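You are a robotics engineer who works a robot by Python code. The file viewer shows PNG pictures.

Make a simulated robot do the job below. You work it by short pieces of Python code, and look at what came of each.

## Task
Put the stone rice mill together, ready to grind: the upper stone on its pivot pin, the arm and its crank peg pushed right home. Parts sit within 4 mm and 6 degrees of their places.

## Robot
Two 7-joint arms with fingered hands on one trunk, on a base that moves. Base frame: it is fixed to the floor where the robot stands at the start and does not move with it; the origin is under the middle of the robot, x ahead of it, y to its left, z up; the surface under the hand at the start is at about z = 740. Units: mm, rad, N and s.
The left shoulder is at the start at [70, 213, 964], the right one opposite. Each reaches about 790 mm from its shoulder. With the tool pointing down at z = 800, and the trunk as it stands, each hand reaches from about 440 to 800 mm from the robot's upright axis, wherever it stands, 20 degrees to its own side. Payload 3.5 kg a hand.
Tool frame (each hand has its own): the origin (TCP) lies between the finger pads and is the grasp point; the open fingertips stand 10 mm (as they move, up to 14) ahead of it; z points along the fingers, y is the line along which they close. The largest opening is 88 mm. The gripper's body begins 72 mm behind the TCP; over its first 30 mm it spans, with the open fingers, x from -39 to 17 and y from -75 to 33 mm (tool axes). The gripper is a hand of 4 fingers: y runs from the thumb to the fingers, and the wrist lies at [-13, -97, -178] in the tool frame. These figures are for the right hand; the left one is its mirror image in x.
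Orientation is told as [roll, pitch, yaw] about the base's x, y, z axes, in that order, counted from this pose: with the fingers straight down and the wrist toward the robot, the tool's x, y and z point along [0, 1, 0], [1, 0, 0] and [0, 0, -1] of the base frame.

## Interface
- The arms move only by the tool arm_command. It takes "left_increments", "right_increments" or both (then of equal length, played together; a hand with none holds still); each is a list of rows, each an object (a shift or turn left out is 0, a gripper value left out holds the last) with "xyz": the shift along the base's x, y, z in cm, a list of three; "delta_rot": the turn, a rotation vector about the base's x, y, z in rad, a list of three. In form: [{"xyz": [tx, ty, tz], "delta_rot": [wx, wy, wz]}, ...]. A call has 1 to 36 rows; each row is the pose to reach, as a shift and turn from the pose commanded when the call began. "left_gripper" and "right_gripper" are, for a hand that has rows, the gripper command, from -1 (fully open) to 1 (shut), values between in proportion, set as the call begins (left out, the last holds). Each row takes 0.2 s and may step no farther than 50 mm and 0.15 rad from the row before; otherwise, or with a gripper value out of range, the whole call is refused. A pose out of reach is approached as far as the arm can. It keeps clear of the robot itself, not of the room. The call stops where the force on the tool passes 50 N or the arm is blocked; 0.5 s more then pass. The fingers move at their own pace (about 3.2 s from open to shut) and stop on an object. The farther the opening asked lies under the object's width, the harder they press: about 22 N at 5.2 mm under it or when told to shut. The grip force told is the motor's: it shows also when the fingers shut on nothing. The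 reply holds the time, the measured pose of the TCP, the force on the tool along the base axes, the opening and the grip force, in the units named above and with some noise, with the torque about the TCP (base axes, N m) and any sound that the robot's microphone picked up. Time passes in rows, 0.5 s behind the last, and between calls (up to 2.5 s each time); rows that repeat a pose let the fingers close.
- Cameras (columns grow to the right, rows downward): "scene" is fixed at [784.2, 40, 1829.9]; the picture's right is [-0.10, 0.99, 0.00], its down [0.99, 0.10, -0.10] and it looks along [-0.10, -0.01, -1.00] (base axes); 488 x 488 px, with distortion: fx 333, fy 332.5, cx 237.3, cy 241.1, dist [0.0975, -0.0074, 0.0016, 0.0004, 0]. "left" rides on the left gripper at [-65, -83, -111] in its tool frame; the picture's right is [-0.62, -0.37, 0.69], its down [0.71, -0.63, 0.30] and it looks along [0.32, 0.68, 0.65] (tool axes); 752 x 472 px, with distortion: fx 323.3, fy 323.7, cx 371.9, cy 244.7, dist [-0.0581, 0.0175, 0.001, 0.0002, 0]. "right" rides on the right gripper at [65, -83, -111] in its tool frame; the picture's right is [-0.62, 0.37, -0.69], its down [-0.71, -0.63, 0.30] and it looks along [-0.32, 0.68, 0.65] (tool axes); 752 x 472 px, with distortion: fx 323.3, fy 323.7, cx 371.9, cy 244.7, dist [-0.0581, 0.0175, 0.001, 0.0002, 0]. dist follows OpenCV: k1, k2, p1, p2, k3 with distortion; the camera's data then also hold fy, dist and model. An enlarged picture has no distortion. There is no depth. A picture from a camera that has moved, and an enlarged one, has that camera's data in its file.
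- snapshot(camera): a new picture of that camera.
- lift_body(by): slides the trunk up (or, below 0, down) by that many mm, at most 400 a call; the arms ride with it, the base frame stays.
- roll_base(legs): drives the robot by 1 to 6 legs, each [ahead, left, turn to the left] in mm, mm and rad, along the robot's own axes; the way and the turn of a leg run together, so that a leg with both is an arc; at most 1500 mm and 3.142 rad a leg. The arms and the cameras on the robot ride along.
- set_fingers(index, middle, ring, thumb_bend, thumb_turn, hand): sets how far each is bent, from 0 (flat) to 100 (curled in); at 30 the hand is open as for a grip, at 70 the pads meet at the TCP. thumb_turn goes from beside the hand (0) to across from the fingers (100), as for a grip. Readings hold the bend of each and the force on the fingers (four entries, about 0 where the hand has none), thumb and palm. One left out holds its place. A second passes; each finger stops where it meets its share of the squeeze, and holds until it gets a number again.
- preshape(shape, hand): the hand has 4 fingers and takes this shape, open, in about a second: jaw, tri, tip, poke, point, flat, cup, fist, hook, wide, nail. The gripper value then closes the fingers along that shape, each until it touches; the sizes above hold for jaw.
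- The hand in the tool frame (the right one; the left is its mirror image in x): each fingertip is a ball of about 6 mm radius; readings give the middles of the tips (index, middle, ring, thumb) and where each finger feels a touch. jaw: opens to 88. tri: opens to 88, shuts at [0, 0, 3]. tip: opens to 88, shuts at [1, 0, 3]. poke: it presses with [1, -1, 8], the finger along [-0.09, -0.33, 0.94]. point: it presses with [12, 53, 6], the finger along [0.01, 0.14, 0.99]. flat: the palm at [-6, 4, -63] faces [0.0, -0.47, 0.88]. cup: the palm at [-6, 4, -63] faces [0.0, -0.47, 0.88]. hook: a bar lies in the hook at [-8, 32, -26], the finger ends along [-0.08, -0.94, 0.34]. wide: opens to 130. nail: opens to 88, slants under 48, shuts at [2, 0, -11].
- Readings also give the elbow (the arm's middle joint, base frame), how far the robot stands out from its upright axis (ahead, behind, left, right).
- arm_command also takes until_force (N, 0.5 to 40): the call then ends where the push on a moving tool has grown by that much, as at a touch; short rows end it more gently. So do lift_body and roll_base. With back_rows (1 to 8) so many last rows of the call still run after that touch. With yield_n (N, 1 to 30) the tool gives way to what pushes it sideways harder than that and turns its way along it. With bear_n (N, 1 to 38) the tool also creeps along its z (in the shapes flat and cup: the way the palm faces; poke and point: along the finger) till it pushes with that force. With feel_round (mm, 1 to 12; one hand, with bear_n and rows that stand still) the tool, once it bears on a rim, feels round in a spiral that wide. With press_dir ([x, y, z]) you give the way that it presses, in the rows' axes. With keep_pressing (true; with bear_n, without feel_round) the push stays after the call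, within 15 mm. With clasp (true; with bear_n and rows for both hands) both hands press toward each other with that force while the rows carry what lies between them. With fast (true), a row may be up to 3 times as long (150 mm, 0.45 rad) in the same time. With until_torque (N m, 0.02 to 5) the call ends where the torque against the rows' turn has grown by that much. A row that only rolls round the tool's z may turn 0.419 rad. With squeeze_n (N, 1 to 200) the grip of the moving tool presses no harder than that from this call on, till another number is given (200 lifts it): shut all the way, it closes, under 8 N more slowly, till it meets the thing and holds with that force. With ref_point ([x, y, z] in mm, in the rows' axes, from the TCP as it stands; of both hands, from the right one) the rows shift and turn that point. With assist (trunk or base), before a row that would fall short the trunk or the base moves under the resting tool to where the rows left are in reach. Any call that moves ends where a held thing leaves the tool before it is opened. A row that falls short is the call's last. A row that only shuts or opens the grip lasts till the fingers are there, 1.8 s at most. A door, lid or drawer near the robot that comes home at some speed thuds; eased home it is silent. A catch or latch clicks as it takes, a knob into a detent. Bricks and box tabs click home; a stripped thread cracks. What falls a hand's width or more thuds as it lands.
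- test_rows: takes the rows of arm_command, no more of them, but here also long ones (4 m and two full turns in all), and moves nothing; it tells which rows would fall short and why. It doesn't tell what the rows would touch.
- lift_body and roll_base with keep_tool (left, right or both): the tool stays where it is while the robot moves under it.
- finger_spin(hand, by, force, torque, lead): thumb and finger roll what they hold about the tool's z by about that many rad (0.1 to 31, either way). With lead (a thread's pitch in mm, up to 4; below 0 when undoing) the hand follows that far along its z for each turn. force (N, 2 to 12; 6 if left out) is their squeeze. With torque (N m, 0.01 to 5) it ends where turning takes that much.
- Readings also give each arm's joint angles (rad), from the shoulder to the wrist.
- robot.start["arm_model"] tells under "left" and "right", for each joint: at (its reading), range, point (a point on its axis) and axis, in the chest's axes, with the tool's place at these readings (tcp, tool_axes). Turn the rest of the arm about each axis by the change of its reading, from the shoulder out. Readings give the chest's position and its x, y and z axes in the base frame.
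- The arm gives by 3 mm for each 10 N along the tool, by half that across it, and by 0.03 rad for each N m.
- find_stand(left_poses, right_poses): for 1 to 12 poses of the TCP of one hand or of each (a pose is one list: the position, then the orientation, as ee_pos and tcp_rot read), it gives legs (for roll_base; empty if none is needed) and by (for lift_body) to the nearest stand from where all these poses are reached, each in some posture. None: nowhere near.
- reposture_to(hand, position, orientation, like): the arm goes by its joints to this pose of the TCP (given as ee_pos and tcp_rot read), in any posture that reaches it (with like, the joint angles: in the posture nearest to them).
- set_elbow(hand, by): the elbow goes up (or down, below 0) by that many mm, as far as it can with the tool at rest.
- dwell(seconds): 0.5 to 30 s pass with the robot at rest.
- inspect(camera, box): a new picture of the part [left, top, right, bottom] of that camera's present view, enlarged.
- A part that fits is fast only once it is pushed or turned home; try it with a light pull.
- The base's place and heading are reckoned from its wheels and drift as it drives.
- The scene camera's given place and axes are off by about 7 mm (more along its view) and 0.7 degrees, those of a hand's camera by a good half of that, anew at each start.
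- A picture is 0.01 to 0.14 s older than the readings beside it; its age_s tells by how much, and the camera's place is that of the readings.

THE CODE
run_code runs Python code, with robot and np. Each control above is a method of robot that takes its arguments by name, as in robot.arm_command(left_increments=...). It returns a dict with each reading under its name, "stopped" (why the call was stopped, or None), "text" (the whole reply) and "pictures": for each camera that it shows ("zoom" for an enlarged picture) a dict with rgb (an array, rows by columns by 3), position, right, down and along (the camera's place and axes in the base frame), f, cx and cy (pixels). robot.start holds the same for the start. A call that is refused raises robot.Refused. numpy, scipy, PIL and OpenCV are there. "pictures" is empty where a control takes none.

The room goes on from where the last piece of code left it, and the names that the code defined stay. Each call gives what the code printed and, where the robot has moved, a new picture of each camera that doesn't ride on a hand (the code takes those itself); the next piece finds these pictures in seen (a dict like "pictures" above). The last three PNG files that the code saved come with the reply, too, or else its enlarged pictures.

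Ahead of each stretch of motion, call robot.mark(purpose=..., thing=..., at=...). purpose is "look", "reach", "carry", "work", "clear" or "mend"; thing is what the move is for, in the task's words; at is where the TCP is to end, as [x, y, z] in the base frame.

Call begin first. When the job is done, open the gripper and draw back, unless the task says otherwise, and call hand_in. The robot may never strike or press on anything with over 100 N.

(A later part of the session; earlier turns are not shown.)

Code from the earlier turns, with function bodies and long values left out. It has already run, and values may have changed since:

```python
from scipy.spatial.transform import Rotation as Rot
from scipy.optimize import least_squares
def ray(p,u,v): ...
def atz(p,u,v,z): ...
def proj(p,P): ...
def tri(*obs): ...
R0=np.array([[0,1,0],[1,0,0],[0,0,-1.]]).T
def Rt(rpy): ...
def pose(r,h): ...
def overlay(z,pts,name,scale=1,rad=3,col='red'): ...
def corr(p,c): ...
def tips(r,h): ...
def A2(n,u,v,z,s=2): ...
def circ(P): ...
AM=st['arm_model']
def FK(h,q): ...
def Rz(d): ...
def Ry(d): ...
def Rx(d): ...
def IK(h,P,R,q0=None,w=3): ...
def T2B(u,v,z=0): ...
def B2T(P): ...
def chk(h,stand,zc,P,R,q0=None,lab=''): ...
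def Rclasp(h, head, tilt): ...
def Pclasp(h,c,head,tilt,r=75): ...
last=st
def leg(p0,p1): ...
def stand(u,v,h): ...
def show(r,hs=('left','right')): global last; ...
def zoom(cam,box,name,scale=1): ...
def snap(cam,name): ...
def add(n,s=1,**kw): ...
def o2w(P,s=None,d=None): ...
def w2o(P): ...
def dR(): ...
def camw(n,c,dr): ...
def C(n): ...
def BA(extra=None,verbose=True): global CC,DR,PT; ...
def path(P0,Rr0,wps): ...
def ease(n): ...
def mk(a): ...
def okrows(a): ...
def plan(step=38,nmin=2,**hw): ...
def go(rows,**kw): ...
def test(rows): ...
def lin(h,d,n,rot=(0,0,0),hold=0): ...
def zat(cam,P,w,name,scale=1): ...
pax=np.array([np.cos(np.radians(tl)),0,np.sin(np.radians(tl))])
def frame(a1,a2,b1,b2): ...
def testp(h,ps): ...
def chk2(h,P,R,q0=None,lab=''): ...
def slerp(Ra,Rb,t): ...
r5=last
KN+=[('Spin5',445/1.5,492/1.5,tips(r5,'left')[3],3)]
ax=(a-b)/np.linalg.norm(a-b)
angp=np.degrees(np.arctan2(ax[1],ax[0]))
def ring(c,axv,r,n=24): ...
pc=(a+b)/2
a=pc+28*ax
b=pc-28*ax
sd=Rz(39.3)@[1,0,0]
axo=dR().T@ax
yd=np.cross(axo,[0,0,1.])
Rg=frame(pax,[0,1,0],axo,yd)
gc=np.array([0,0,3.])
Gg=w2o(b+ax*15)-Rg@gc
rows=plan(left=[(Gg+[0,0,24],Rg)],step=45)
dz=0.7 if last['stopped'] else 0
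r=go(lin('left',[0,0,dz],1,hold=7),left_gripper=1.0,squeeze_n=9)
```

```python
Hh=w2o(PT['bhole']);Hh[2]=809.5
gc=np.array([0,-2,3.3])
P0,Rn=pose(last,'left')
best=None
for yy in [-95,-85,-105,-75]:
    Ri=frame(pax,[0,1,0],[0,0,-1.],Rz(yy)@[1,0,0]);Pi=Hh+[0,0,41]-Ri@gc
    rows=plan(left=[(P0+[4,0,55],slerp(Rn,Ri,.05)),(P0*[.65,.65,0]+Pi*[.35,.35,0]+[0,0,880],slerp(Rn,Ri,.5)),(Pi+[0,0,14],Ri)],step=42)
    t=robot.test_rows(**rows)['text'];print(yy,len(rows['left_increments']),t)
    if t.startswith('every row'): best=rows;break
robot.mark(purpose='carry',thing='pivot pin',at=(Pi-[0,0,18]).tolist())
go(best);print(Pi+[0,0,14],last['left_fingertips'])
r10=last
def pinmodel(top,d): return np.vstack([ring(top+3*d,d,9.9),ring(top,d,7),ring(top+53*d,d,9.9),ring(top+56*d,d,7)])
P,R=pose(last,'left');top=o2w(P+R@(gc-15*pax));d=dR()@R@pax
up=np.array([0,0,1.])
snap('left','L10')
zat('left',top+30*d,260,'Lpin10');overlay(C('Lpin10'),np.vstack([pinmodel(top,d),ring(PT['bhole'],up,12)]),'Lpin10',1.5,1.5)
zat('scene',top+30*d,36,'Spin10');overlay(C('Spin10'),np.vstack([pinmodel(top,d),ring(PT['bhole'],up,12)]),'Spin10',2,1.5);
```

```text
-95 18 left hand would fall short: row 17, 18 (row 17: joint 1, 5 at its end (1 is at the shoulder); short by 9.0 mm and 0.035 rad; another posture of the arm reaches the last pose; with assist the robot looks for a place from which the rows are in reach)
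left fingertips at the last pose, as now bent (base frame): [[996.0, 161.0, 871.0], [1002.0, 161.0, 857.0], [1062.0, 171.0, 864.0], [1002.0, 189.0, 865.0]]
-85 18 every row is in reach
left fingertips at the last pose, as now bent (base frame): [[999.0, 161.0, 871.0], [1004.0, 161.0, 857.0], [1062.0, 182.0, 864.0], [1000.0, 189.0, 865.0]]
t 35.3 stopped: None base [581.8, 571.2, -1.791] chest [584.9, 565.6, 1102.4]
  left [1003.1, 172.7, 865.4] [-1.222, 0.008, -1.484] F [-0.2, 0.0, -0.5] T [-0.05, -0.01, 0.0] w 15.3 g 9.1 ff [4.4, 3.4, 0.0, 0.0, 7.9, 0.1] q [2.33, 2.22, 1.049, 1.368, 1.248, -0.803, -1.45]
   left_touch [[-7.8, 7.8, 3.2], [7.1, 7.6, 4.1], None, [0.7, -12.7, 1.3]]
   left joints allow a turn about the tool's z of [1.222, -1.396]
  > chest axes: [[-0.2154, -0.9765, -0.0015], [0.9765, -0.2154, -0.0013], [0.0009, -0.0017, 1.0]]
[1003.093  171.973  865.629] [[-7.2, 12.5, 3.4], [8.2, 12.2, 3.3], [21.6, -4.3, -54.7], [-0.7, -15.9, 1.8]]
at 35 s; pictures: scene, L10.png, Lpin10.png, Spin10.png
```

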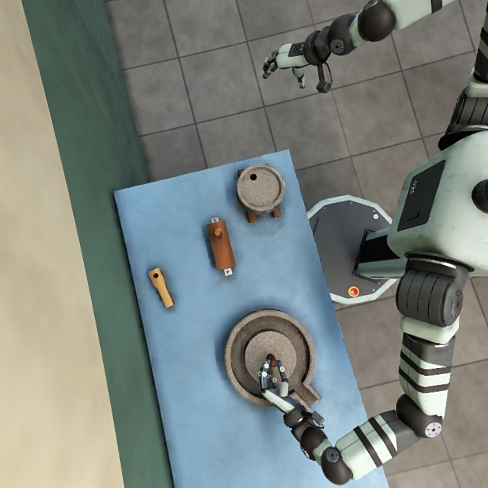

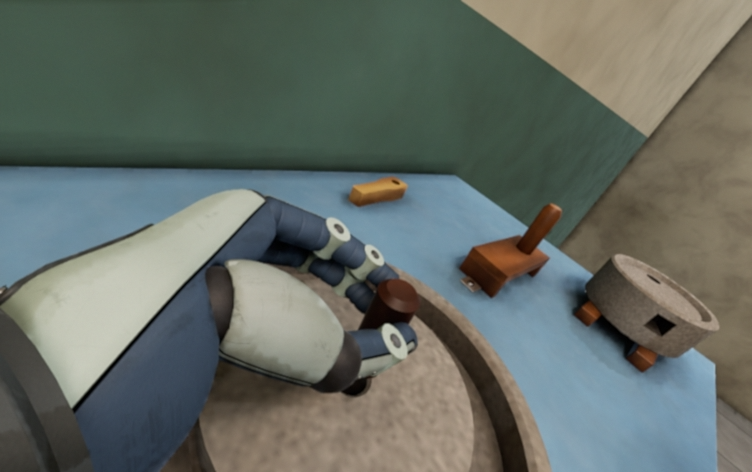

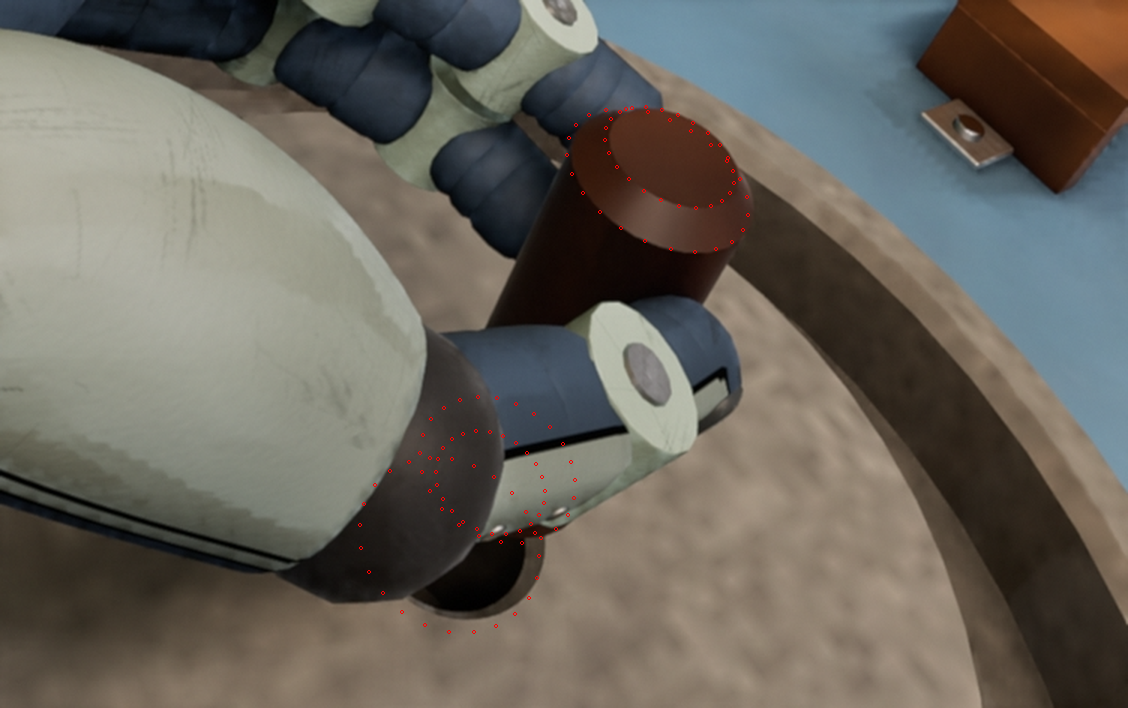

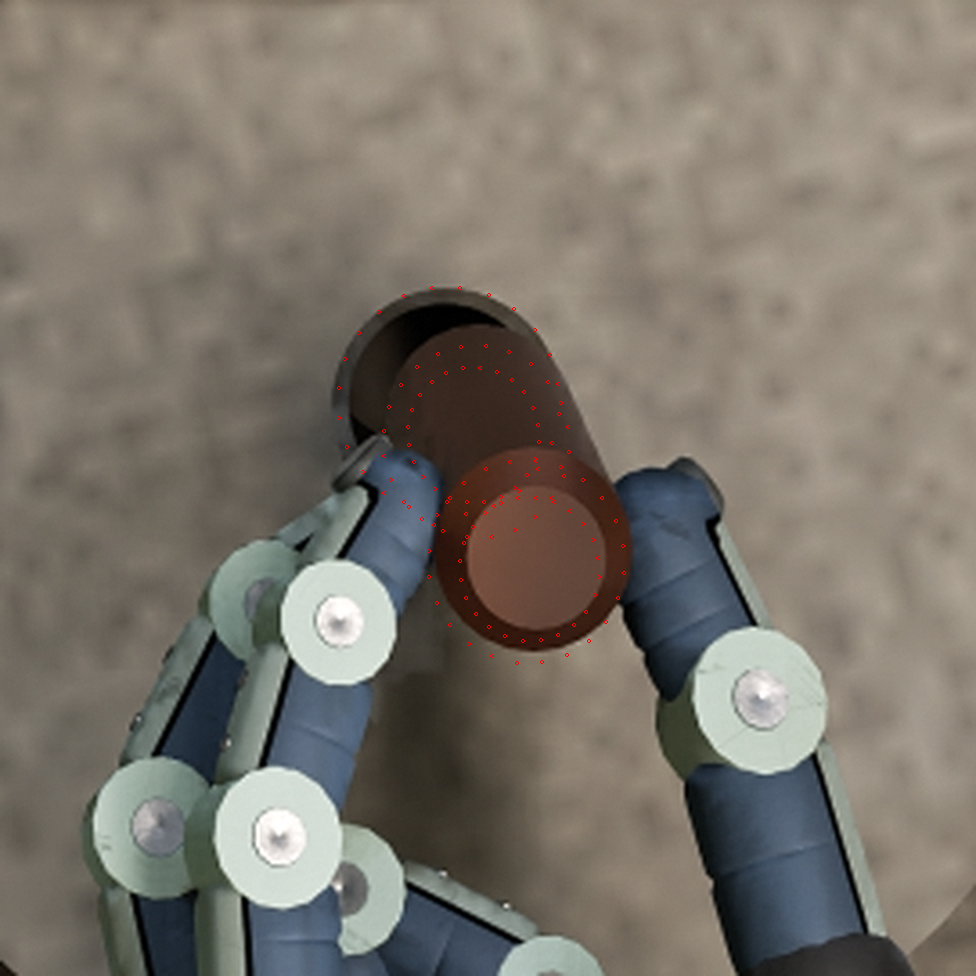

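```python
tp=A2('Spin10',537,557,top[2]);bt=A2('Spin10',481,418,top[2]-53);hc=A2('Spin10',444,399,809.5)
print(tp,bt,hc,tri((C('Spin10'),268.3,278.3),(C('Lpin10'),673/1.5,158/1.5)))
e=dR().T@(hc-bt);e[2]=0;print(e)
zs=[-4,-8,-12,-15,-18,-21,-24,-27,-30,-33]
rows={'left_increments':mk([np.r_[e[:2]*min(1,(i+1)/2),z,0,0,0] for i,z in enumerate(zs)])};test(rows)
go(rows,until_force=4)
P,R=pose(last,'left');top=o2w(P+R@(gc-15*pax));d=dR()@R@pax;print(top)
zat('left',top+30*d,260,'Lpin11');overlay(C('Lpin11'),np.vstack([pinmodel(top,d),ring(PT['bhole'],up,12)]),'Lpin11',1.5,1.5)
zat('scene',top+30*d,36,'Spin11');overlay(C('Spin11'),np.vstack([pinmodel(top,d),ring(PT['bhole'],up,12)]),'Spin11',1.5,1.5);
```

```text
[998.589 171.684 879.434] [997.329 171.734 826.434] [999.468 169.763 809.5  ] (array([999.018, 171.414, 879.093]), [0.5, 0.5])
[ 2.147 -1.963  0.   ]
10 every row is in reach
left fingertips at the last pose, as now bent (base frame): [[1001.0, 159.0, 838.0], [1006.0, 159.0, 824.0], [1064.0, 180.0, 831.0], [1002.0, 187.0, 832.0]]
t 37.8 stopped: None base [581.8, 571.2, -1.791] chest [585.6, 564.0, 1103.6]
  left [1005.1, 171.6, 831.6] [-1.222, 0.008, -1.484] F [-0.9, 0.7, -0.3] T [0.0, -0.01, -0.01] w 15.3 g 9.0 ff [4.8, 3.5, 0.0, 0.1, 8.4, 0.0] q [2.325, 2.183, 0.89, 1.285, 1.124, -0.883, -1.491]
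   left_touch [[-5.3, 7.0, 2.7], [7.4, 7.3, 4.5], None, [0.7, -11.6, 1.5]]
   left joints allow a turn about the tool's z of [1.047, -1.571]
  > chest axes: [[-0.2154, -0.9765, -0.0016], [0.9765, -0.2154, -0.0013], [0.0009, -0.0018, 1.0]]
[1001.858  169.924  845.634]
at 38 s; pictures: scene, Lpin11.png, Spin11.png
```

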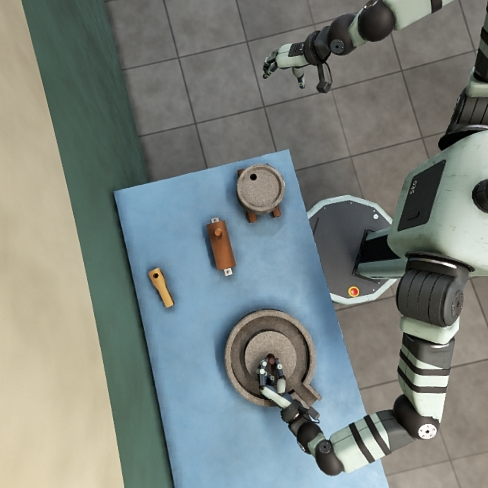

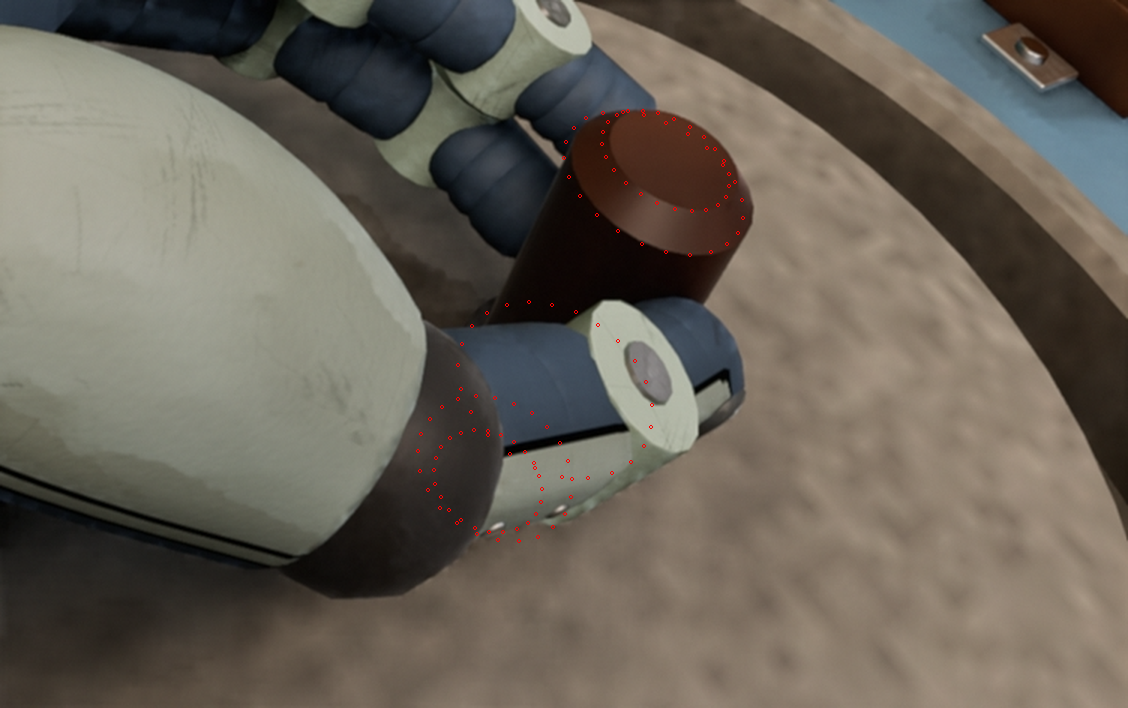

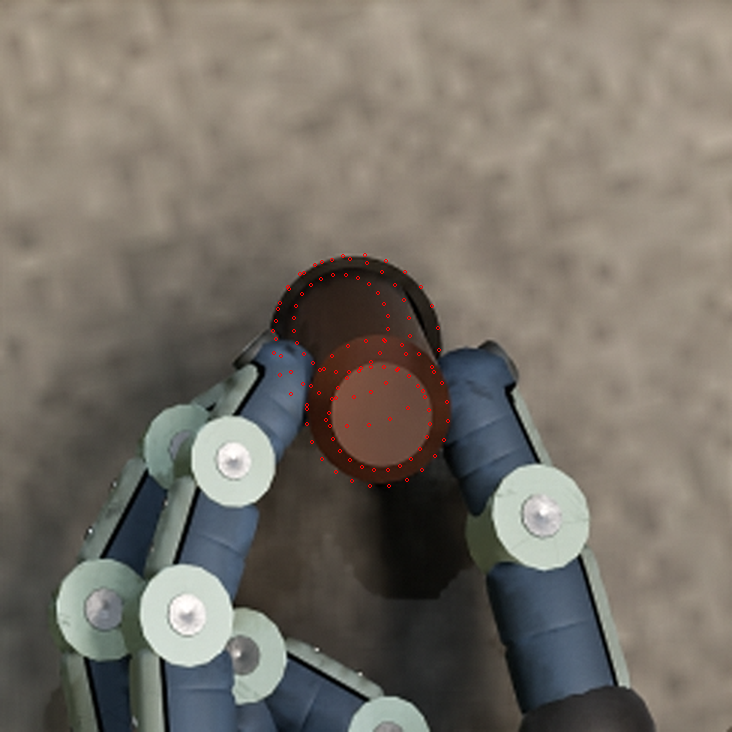

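```python
robot.mark(purpose='clear',thing='pivot pin',at=[1005,172,880])
go(lin('left',[-1,0,0],1,hold=2),left_gripper=0.05)
zat('left',top+30*d,260,'Lpin12',1.5)
zat('scene',top+30*d,36,'Spin12',2);
```

```text
t 39.8 stopped: None base [581.8, 571.2, -1.791] chest [585.6, 564.0, 1103.6]
  left [1004.6, 171.5, 831.1] [-1.222, 0.008, -1.484] F [0.0, 0.4, -0.7] T [0.01, 0.0, -0.03] w 41.7 g 0.0 ff [0.1, 0.1, 0.1, 0.0, 0.1, 0.0] q [2.328, 2.187, 0.89, 1.292, 1.124, -0.876, -1.487]
   left_mean force [0.32, -0.04, 0.12]
   right_mean force [0.07, -0.35, 0.09]
   left joints allow a turn about the tool's z of [1.047, -1.571]
  > chest axes: [[-0.2154, -0.9765, -0.0015], [0.9765, -0.2154, -0.0013], [0.0009, -0.0018, 1.0]]
at 40 s; pictures: scene, Lpin12.png, Spin12.png
```

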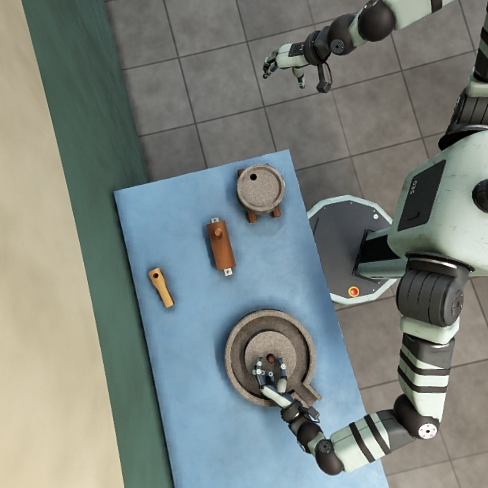

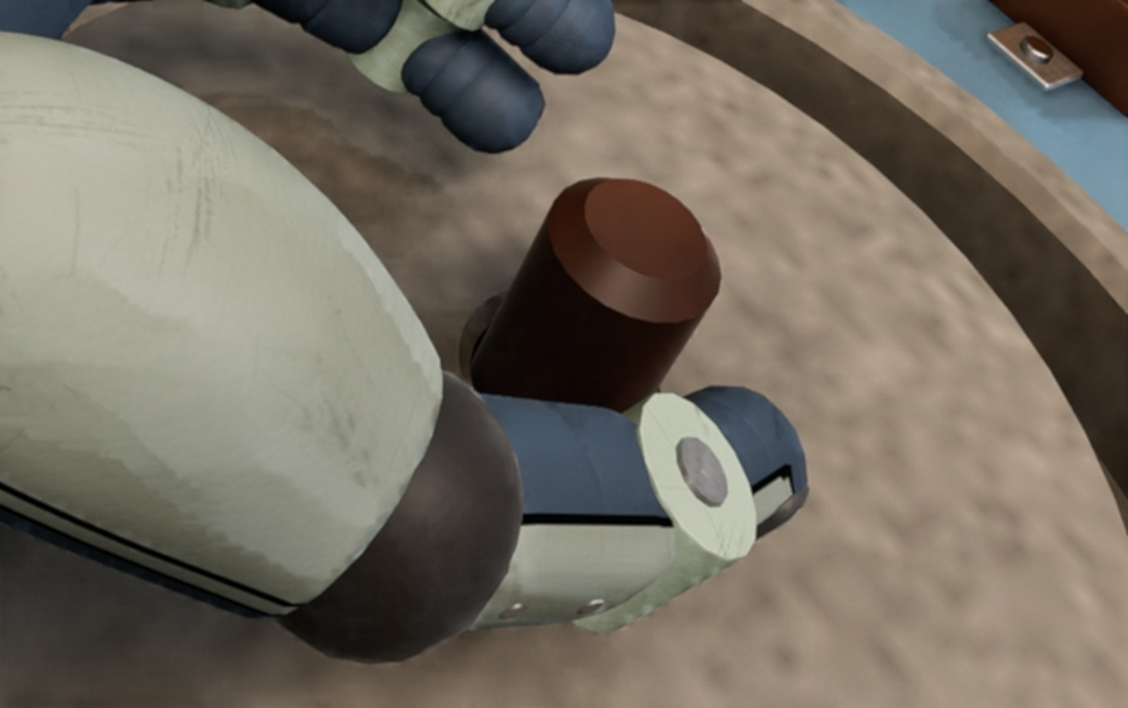

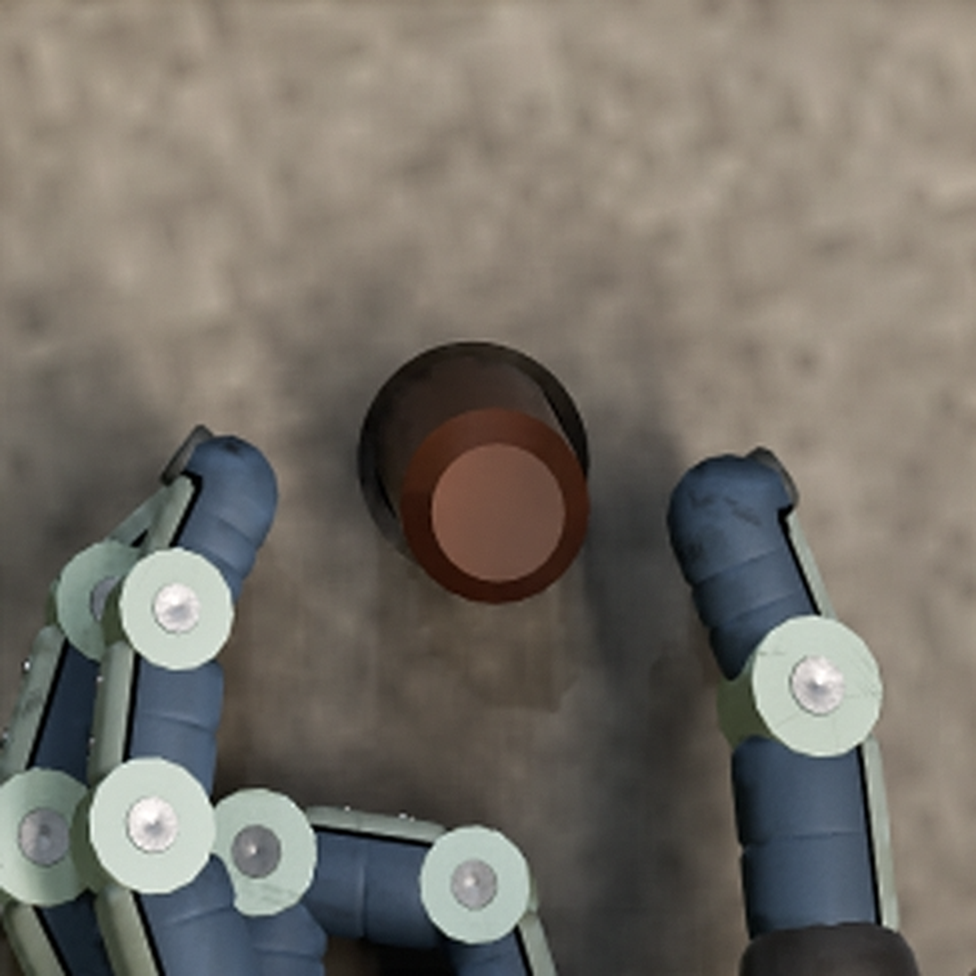

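```python
add('Spin12',2,pin2=(498,512));add('Lpin12',1.5,pin2=(646,229))
add('L10',tcR=(455,175),tcL=(716,363),peg=(555,207),feed=(656,279))
BA(verbose=False);print({k:PT[k] for k in ['pin2','bhole','peg','ahole','sT0','sB0','feed']})
for z in [822,824,826]:
    print(z,circ([A2('stone',u,v,z) for u,v in [(480,197),(731,440),(485,680),(238,440)]]),circ([A2('Lstone',u,v,z,1) for u,v in [(281,190),(480,36),(701,212),(510,363)]]))
sc=np.array([495.5,95.2,0])
overlay(C('Lsock5'),np.vstack([ring(sc+[0,0,z],up,rr,60) for z,rr in [(824,72),(821,75),(762,75)]]),'o',1.5,1.5)
robot.mark(purpose='reach',thing='upper stone',at=[478,95,798])
r=robot.preshape(shape='flat',hand='right');show(r,['right']);print(r['right_fingertips'],r['right_bend'])
n_=np.array([0,-.47,.88]);n_/=np.linalg.norm(n_);f_=np.array([0,n_[2],-n_[1]])
T=np.array(r['right_fingertips'])-[-6,4,-63];print(np.c_[T[:,0],T@f_,T@n_])
snap('right','R12')
zat('scene',o2w(r['right_ee_pos'])+[0,0,60],90,'Sr12',1.5);
```

```text
cost 30.16125706112663 206
[[ 3.079 -6.646  4.163  8.908  8.857  3.228]
 [ 2.158 -0.984  5.803  1.871  1.183  5.033]
 [ 0.966 -0.097 -0.205 -3.135 -1.746  4.297]]
{0: array([0., 0., 0., 0.]), 1: array([ 1.368, -1.188,  0.073, -3.874])} [1.377 0.654 0.427 1.989]
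{'pin2': array([999.923, 170.52 , 835.334]), 'bhole': array([1000.137,  170.93 ,  808.487]), 'peg': array([653.705, -19.59 , 856.466]), 'ahole': array([ 797.958, -204.183,  762.159]), 'sT0': array([561.245, 131.921, 808.594]), 'sB0': array([560.859, 132.052, 784.206]), 'feed': array([464.403,  70.269, 815.161])}
822 (array([495.,  95.]), np.float64(63.91), np.float64(0.06)) (array([496. ,  95.7]), np.float64(64.3), np.float64(0.01))
824 (array([495.6,  94.9]), np.float64(63.78), np.float64(0.06)) (array([495.5,  95.8]), np.float64(63.84), np.float64(0.01))
826 (array([496.2,  94.8]), np.float64(63.66), np.float64(0.06)) (array([494.9,  95.9]), np.float64(63.38), np.float64(0.01))
t 40.6 stopped: None base [581.8, 571.2, -1.791] chest [585.6, 564.0, 1103.6]
  right [254.7, 119.0, 990.2] [-0.001, 0.002, -1.787] F [0.6, -0.3, 0.4] T [0.01, 0.04, 0.0] w 0.0 g 0.1 ff [0.0, 0.0, 0.0, 0.1, 0.0, 0.0] q [2.731, 0.494, 0.37, 2.07, 0.56, -0.031, -0.267]
  > chest axes: [[-0.2154, -0.9765, -0.0016], [0.9765, -0.2154, -0.0013], [0.0009, -0.0018, 1.0]]
[[9.8, 78.9, -18.0], [-9.2, 85.7, -11.8], [-27.1, 80.1, -16.6], [41.3, 42.9, -36.6]] [1.0, 3.0, 4.0, 34.0, 19.0]
[[ 15.8    87.267   4.407]
 [ -3.2    96.186   6.673]
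 [-21.1    88.985   5.077]
 [ 47.3    46.75    4.961]]
at 41 s; pictures: scene, o.png, R12.png, Sr12.png
```

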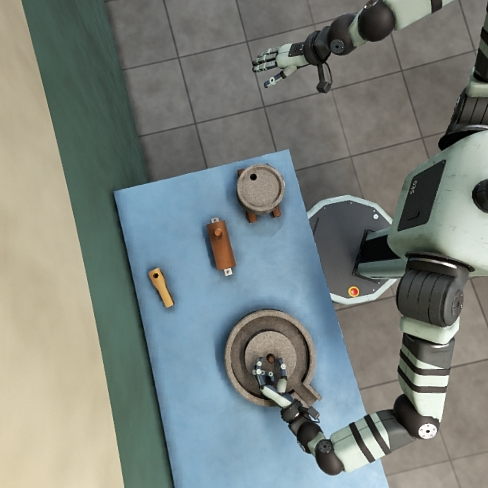

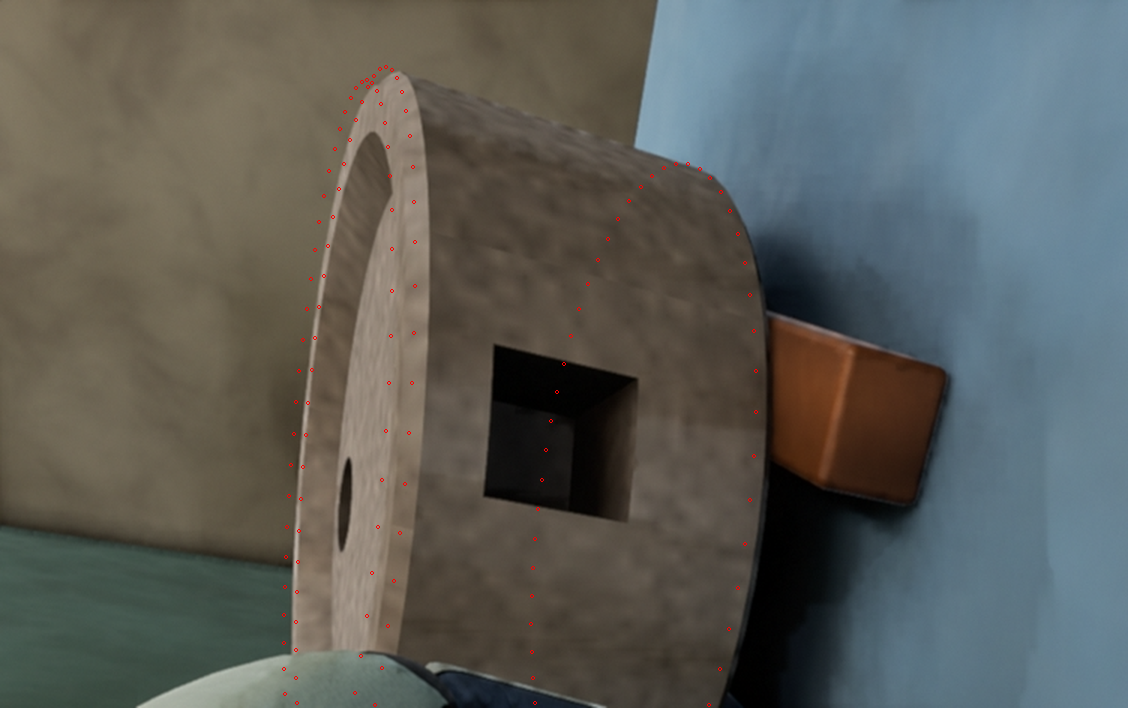

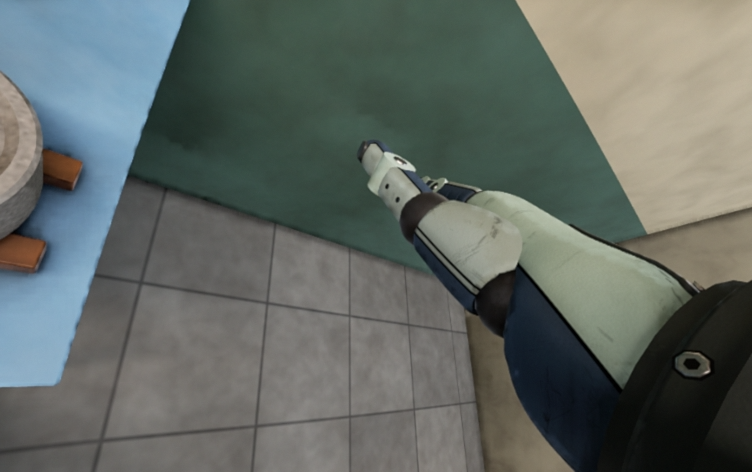

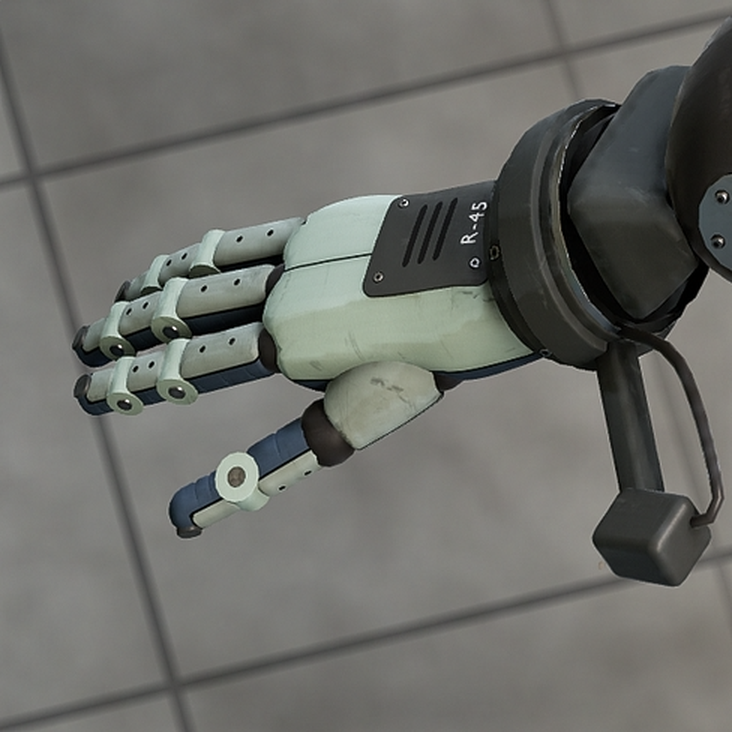

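```python
HD=-108;TL_=5
SC=w2o([495.3,95.3,799.5])
PL,RL=Pclasp('left',SC,HD,TL_);PR,RR=Pclasp('right',SC,HD,TL_)
lat=Rz(HD)@[0,1,0]
print(PL,PR)
qn=np.array([.7,.6,1.3,1.8,-.8,.5,-.7])
for h,P,R in [('left',PL,RL),('right',PR,RR)]:
    chk2(h,P,R);chk2(h,P,R,qn)
Pl,Rl=pose(last,'left');Pr,Rr=pose(last,'right')
rows=plan(left=[(Pl+[0,0,45],Rl),((Pl+PL)/2*[1,1,0]+[0,0,900],slerp(Rl,RL,.5)),(PL+lat*28+[0,0,62],RL)],right=[(PR-lat*28+[0,0,62],RR)],step=45)
t=robot.test_rows(**rows);print(len(rows['left_increments']),t)
def rpy(R): return Rot.from_matrix(R@R0.T).as_euler('xyz')
print(robot.find_stand(left_poses=[list(PL)+list(rpy(RL))],right_poses=[list(PR)+list(rpy(RR))])['text'])
zoom('left',[440,170,600,270],'o');
```

```text
[504.245  65.455 803.125] [470.873  76.299 803.125]
 left err 69.7 [ 2.97  2.57 -0.53  2.01 -0.09  0.12 -1.15] elbow [928. 439. 847.] w [765. 290. 815.] [714. 239. 816.]
 left err 0.0 [ 0.74  0.69  1.4   1.74 -0.82  0.29 -0.69] elbow [907. 257. 920.] w [722. 233. 797.] [662. 192. 805.]
 right err 0.0 [ 0.54  0.53  1.58  1.75 -0.98  0.42 -0.97] elbow [212. 434. 874.] w [394. 337. 786.] [418. 272. 805.]
 right err 0.0 [ 0.51  0.52  1.63  1.75 -0.95  0.4  -0.99] elbow [214. 440. 870.] w [395. 338. 786.] [418. 272. 805.]
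20 {'stopped': None, 'text': 'every row is in reach\nleft fingertips at the last pose, as now bent (base frame): [[532.0, 29.0, 871.0], [532.0, 30.0, 857.0], [575.0, 72.0, 848.0], [524.0, 82.0, 868.0]]\nright fingertips at the last pose, as now bent (base frame): [[374.0, 44.0, 871.0], [373.0, 37.0, 851.0], [375.0, 47.0, 834.0], [386.0, 80.0, 905.0]]', 'every row is in reach': '', 'left fingertips at the last pose, as now bent (base frame)': [[532.0, 29.0, 871.0], [532.0, 30.0, 857.0], [575.0, 72.0, 848.0], [524.0, 82.0, 868.0]], 'right fingertips at the last pose, as now bent (base frame)': [[374.0, 44.0, 871.0], [373.0, 37.0, 851.0], [375.0, 47.0, 834.0], [386.0, 80.0, 905.0]], 'pictures': {}}
legs: []
by: 0.0
at 41 s; pictures: scene, o.png
```

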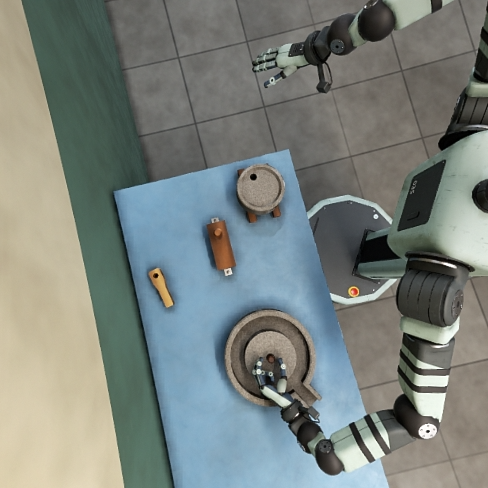

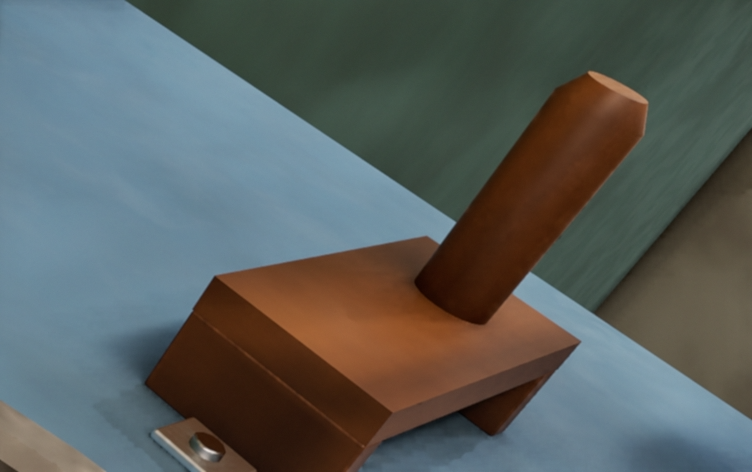

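```python
print(last['left_elbow'],last['right_elbow'])
def FKb(h,q):
    c=np.array(last['chest position']);H=np.array(last['chest axes']).T
    p,R,pts=FK(h,q);return H@p+c,H@R,pts@H.T+c
qa=chk2('left',Pl+[0,0,60],Rl);qb=chk2('left',PL+lat*28+[0,0,75],RL,np.array([1.0,.9,1.2,1.8,-.4,.3,-.5]))
for t in np.linspace(0,1,9):
    p,R,pts=FKb('left',qa+(qb-qa)*t);print(p.round(),rpy(R).round(2),pts[3].round(),pts[5].round())
testp('left',[(Pl+[0,0,45],Rl),((Pl+PL)/2*[1,1,0]+[0,0,900],slerp(Rl,RL,.5)),(PL+lat*28+[0,0,62],RL),(PL+lat*20,RL),(PL-lat*10,RL),(PL+[0,0,90],RL)])
# min-norm tracking estimate of the posture along the rows
def track(h,rows,q=None,every=3):
    q=np.array(last[h+'_joint angles']) if q is None else q
    P0,Ra,_=FKb(h,q);rg=np.array(AM[h]['range'])
    for i,rw in enumerate(rows):
        P=P0+np.array(rw['xyz'])*10;R=Rot.from_rotvec(rw['delta_rot']).as_matrix()@Ra
        q0=q.copy()
        def f(q):
            p,r,_=FKb(h,q);return np.r_[p-P,300*Rot.from_matrix(r@R.T).as_rotvec(),q-q0]
        s=least_squares(f,np.clip(q,rg[:,0]+1e-4,rg[:,1]-1e-4),bounds=(rg[:,0],rg[:,1]));q=s.x
        if i%every==0 or i==len(rows)-1: pts=FKb(h,q)[2];print(i,q.round(2),pts[3].round(),pts[4].round(),np.linalg.norm(s.fun[:6]).round(1))
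    return q
track('left',rows['left_increments']);track('right',rows['right_increments']);
```

```text
[1045.5, 496.0, 986.4] [206.6, 446.7, 1332.8]
 left err 0.0 [ 1.67  2.12  1.07  1.58  0.26 -1.02 -0.83] elbow [1066.  522. 1076.] w [1152.  337.  986.] [1167.  283.  941.]
 left err 0.0 [ 0.98  0.87  1.3   2.   -0.78  0.42 -0.62] elbow [944. 239. 979.] w [752. 217. 867.] [689. 184. 880.]
[1005.  172.  891.] [-1.22  0.01 -1.48] [1066.  522. 1076.] [1167.  283.  941.]
[969. 118. 883.] [-1.1  -0.03 -1.53] [1074.  478. 1089.] [1128.  224.  950.]
[918.  71. 876.] [-1.03 -0.08 -1.57] [1075.  432. 1094.] [1076.  175.  949.]
[855.  36. 870.] [-1.01 -0.13 -1.59] [1068.  387. 1091.] [1015.  140.  939.]
[784.  15. 866.] [-1.05 -0.18 -1.59] [1055.  345. 1081.] [947. 121. 925.]
[711.   9. 865.] [-1.14 -0.19 -1.57] [1035.  307. 1063.] [878. 117. 909.]
[642.  16. 868.] [-1.26 -0.16 -1.52] [1009.  277. 1039.] [809. 128. 894.]
[581.  33. 873.] [-1.4  -0.07 -1.45] [ 979.  254. 1010.] [746. 151. 884.]
[531.  57. 878.] [-1.53  0.08 -1.39] [944. 239. 979.] [689. 184. 880.]
every row is in reach
0 [ 2.32  2.19  0.91  1.3   1.13 -0.87 -1.48] [1048.  494.  986.] [1177.  316.  949.] 0.0
3 [ 2.28  2.21  1.08  1.41  1.2  -0.82 -1.38] [1048.  504.  991.] [1176.  321.  989.] 0.0
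6 [ 2.43  2.4   1.07  1.78  1.14 -0.58 -1.11] [1018.  522.  942.] [1108.  322.  983.] 0.0
9 [ 2.61  2.57  0.78  2.16  0.94 -0.22 -0.87] [974. 513. 889.] [993. 300. 954.] 0.0
12 [ 2.76  2.57  0.32  2.25  0.63  0.09 -0.86] [957. 480. 868.] [898. 271. 921.] 0.0
15 [ 2.97  2.57 -0.2   2.16  0.22  0.25 -1.01] [934. 434. 852.] [805. 253. 877.] 10.3
18 [ 2.97  2.57 -0.37  2.14  0.03  0.23 -1.08] [931. 436. 849.] [779. 273. 855.] 51.4
19 [ 2.97  2.57 -0.38  2.14  0.02  0.22 -1.08] [931. 436. 849.] [777. 274. 854.] 54.4
0 [ 2.73  0.5   0.37  2.07  0.56 -0.02 -0.26] [ 207.  445. 1336.] [ 274.  262. 1225.] 0.0
3 [ 2.69  0.57  0.38  2.13  0.5   0.08 -0.16] [ 188.  445. 1322.] [ 266.  270. 1207.] 0.0
6 [ 2.57  0.7   0.41  2.22  0.34  0.33 -0.03] [ 155.  438. 1286.] [ 253.  282. 1160.] 0.0
9 [ 2.32  0.8   0.45  2.28  0.06  0.62 -0.05] [ 128.  417. 1232.] [ 248.  293. 1090.] 0.0
12 [ 1.89  0.81  0.53  2.26 -0.57  0.84 -0.38] [ 120.  380. 1148.] [259. 309. 989.] 0.0
15 [ 1.41  0.62  0.68  2.1  -1.28  0.84 -0.76] [ 157.  340. 1041.] [313. 327. 882.] 0.0
18 [ 1.2   0.52  0.79  1.96 -1.47  0.78 -0.82] [186. 336. 989.] [351. 332. 838.] 0.0
19 [ 1.18  0.52  0.81  1.95 -1.47  0.78 -0.83] [187. 338. 984.] [354. 332. 835.] 0.0
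at 41 s; pictures: scene
```

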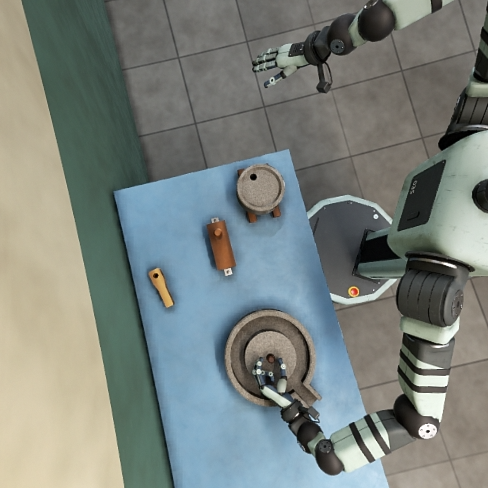

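```python
rows=plan(left=[(Pl+[-3,0,48],Rl),((Pl+PL)/2*[1,1,0]+[0,-10,905],slerp(Rl,RL,.5)),(PL+lat*28+[0,0,62],RL)],right=[(PR-lat*28+[0,0,62],RR)],step=45);test(rows)
robot.mark(purpose='reach',thing='upper stone',at=PL.tolist())
go(rows);print(last['left_elbow'],last['right_elbow'])
r=robot.preshape(shape='flat',hand='left');show(r);print(r['left_fingertips'],r['left_bend'])
r13=last
snap('left','L13');snap('right','R13')
zat('scene',[495,95,850],130,'S13',2);
```

```text
20 every row is in reach
left fingertips at the last pose, as now bent (base frame): [[532.0, 29.0, 871.0], [532.0, 30.0, 857.0], [575.0, 72.0, 848.0], [524.0, 82.0, 868.0]]
right fingertips at the last pose, as now bent (base frame): [[374.0, 44.0, 871.0], [373.0, 37.0, 851.0], [375.0, 47.0, 834.0], [386.0, 80.0, 905.0]]
t 47.1 stopped: None base [581.8, 571.2, -1.791] chest [584.6, 564.6, 1103.1]
  left [530.8, 55.7, 866.2] [-1.527, 0.071, -1.393] F [0.3, 1.0, -0.4] T [0.0, 0.02, -0.01] w 41.7 g 0.0 ff [0.1, 0.1, 0.0, 0.0, 0.0, 0.1] q [1.342, 0.693, 0.717, 1.934, -1.129, 0.52, -0.476]
  right [443.0, 88.0, 866.6] [1.53, 0.075, -2.381] F [0.5, 0.2, 0.2] T [0.0, 0.02, 0.02] w 0.0 g 0.2 ff [0.1, 0.0, 0.1, 0.1, 0.0, 0.0] q [1.079, 0.578, 0.955, 1.981, -1.382, 0.719, -0.89]
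   left joints allow a turn about the tool's z of [2.967, -4.189]
   right joints allow a turn about the tool's z of [0.349, -3.316]
  > chest axes: [[-0.2154, -0.9765, -0.003], [0.9765, -0.2154, -0.0002], [-0.0005, -0.0029, 1.0]]
[896.8, 193.1, 1026.0] [175.7, 359.6, 968.9]
t 48.0 stopped: None base [581.8, 571.2, -1.791] chest [584.7, 564.6, 1103.1]
  left [530.8, 55.8, 866.3] [-1.527, 0.071, -1.393] F [-0.5, 0.3, -0.4] T [0.01, 0.01, 0.01] w 80.6 g 0.0 ff [0.0, 0.0, 0.0, 0.0, 0.1, 0.1] q [1.342, 0.693, 0.717, 1.934, -1.129, 0.52, -0.476]
  right [442.9, 88.0, 866.5] [1.528, 0.075, -2.381] F [0.0, 0.6, 0.0] T [0.02, -0.04, -0.02] w 0.0 g 0.1 ff [0.1, 0.1, 0.0, 0.1, 0.0, 0.1] q [1.079, 0.578, 0.955, 1.981, -1.382, 0.719, -0.89]
  > chest axes: [[-0.2154, -0.9765, -0.003], [0.9765, -0.2154, -0.0002], [-0.0004, -0.003, 1.0]]
[[-9.7, 78.4, -17.6], [8.7, 86.8, -13.8], [27.1, 77.3, -15.4], [-39.2, 45.3, -39.2]] [3.0, 2.0, 5.0, 34.0, 13.0]
at 48 s; pictures: scene, L13.png, R13.png, S13.png
```

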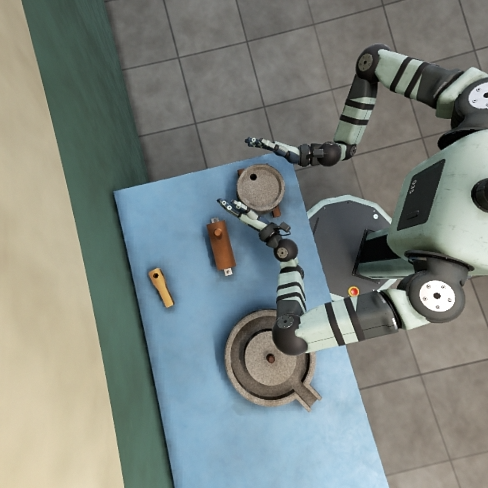

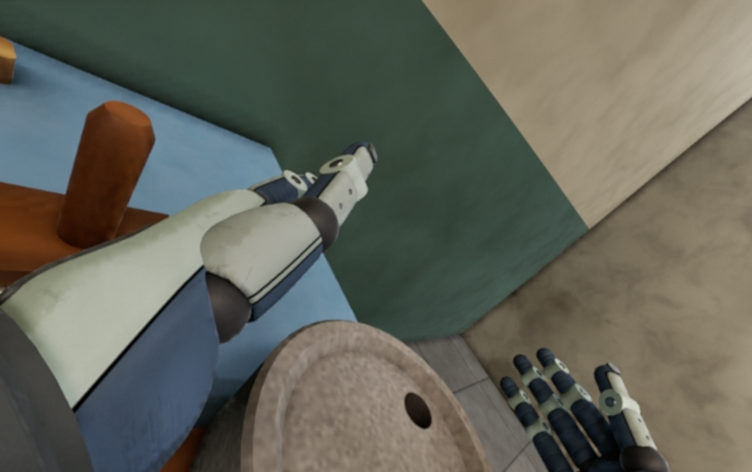

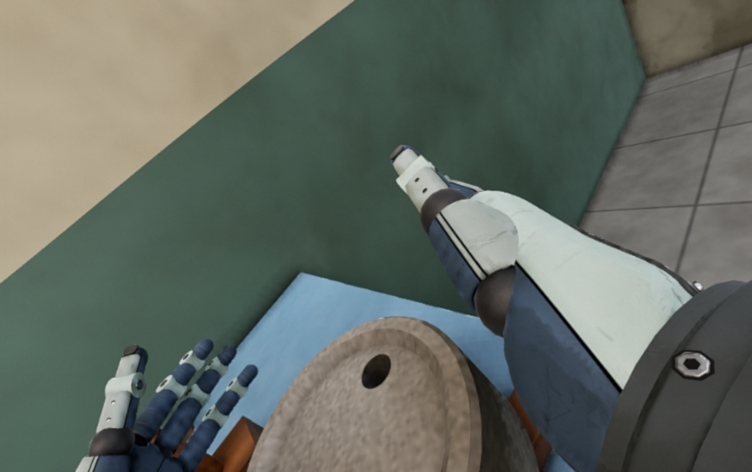

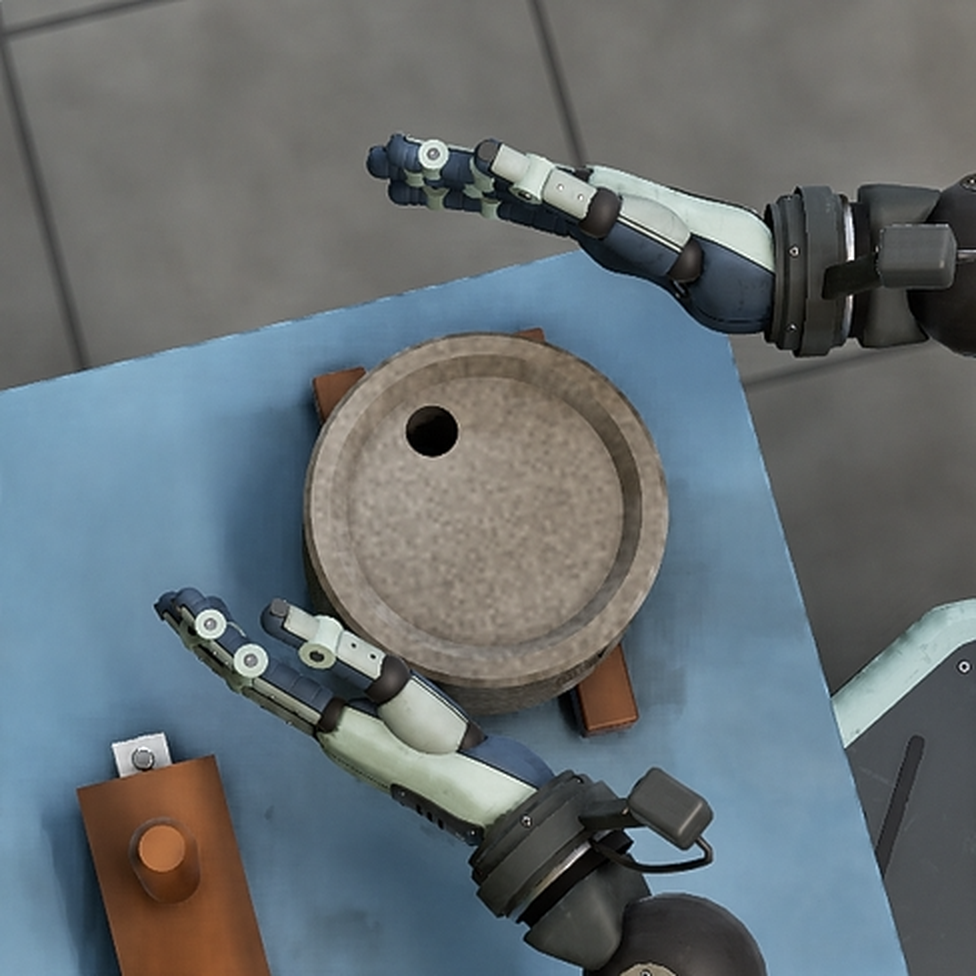

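```python
for n in ['L13','R13']: print(n,[proj(C(n),PT[k])[0].round() for k in ['feed','tcR','peg']])
def palm(r,h): P,R=pose(r,h);return P+R@[-6 if h=='right' else 6,4,-63]
for h,sg in [('left',1),('right',-1)]:
    pm=o2w(palm(last,h));zat('scene',pm,60,'Sp'+h)
    overlay(C('Sp'+h),np.vstack([[pm+[0,0,z] for z in range(-24,25,6)],ring(pm-sg*lat*75,up,75,120),o2w(tips(last,h))]),'Sp'+h,1.8,2)
```

```text
L13 [array([414., 413.]), array([269., 148.]), array([122., 116.])]
R13 [array([382., 369.]), array([302., 271.]), array([138., 436.])]
at 48 s; pictures: Spleft.png, Spright.png
```

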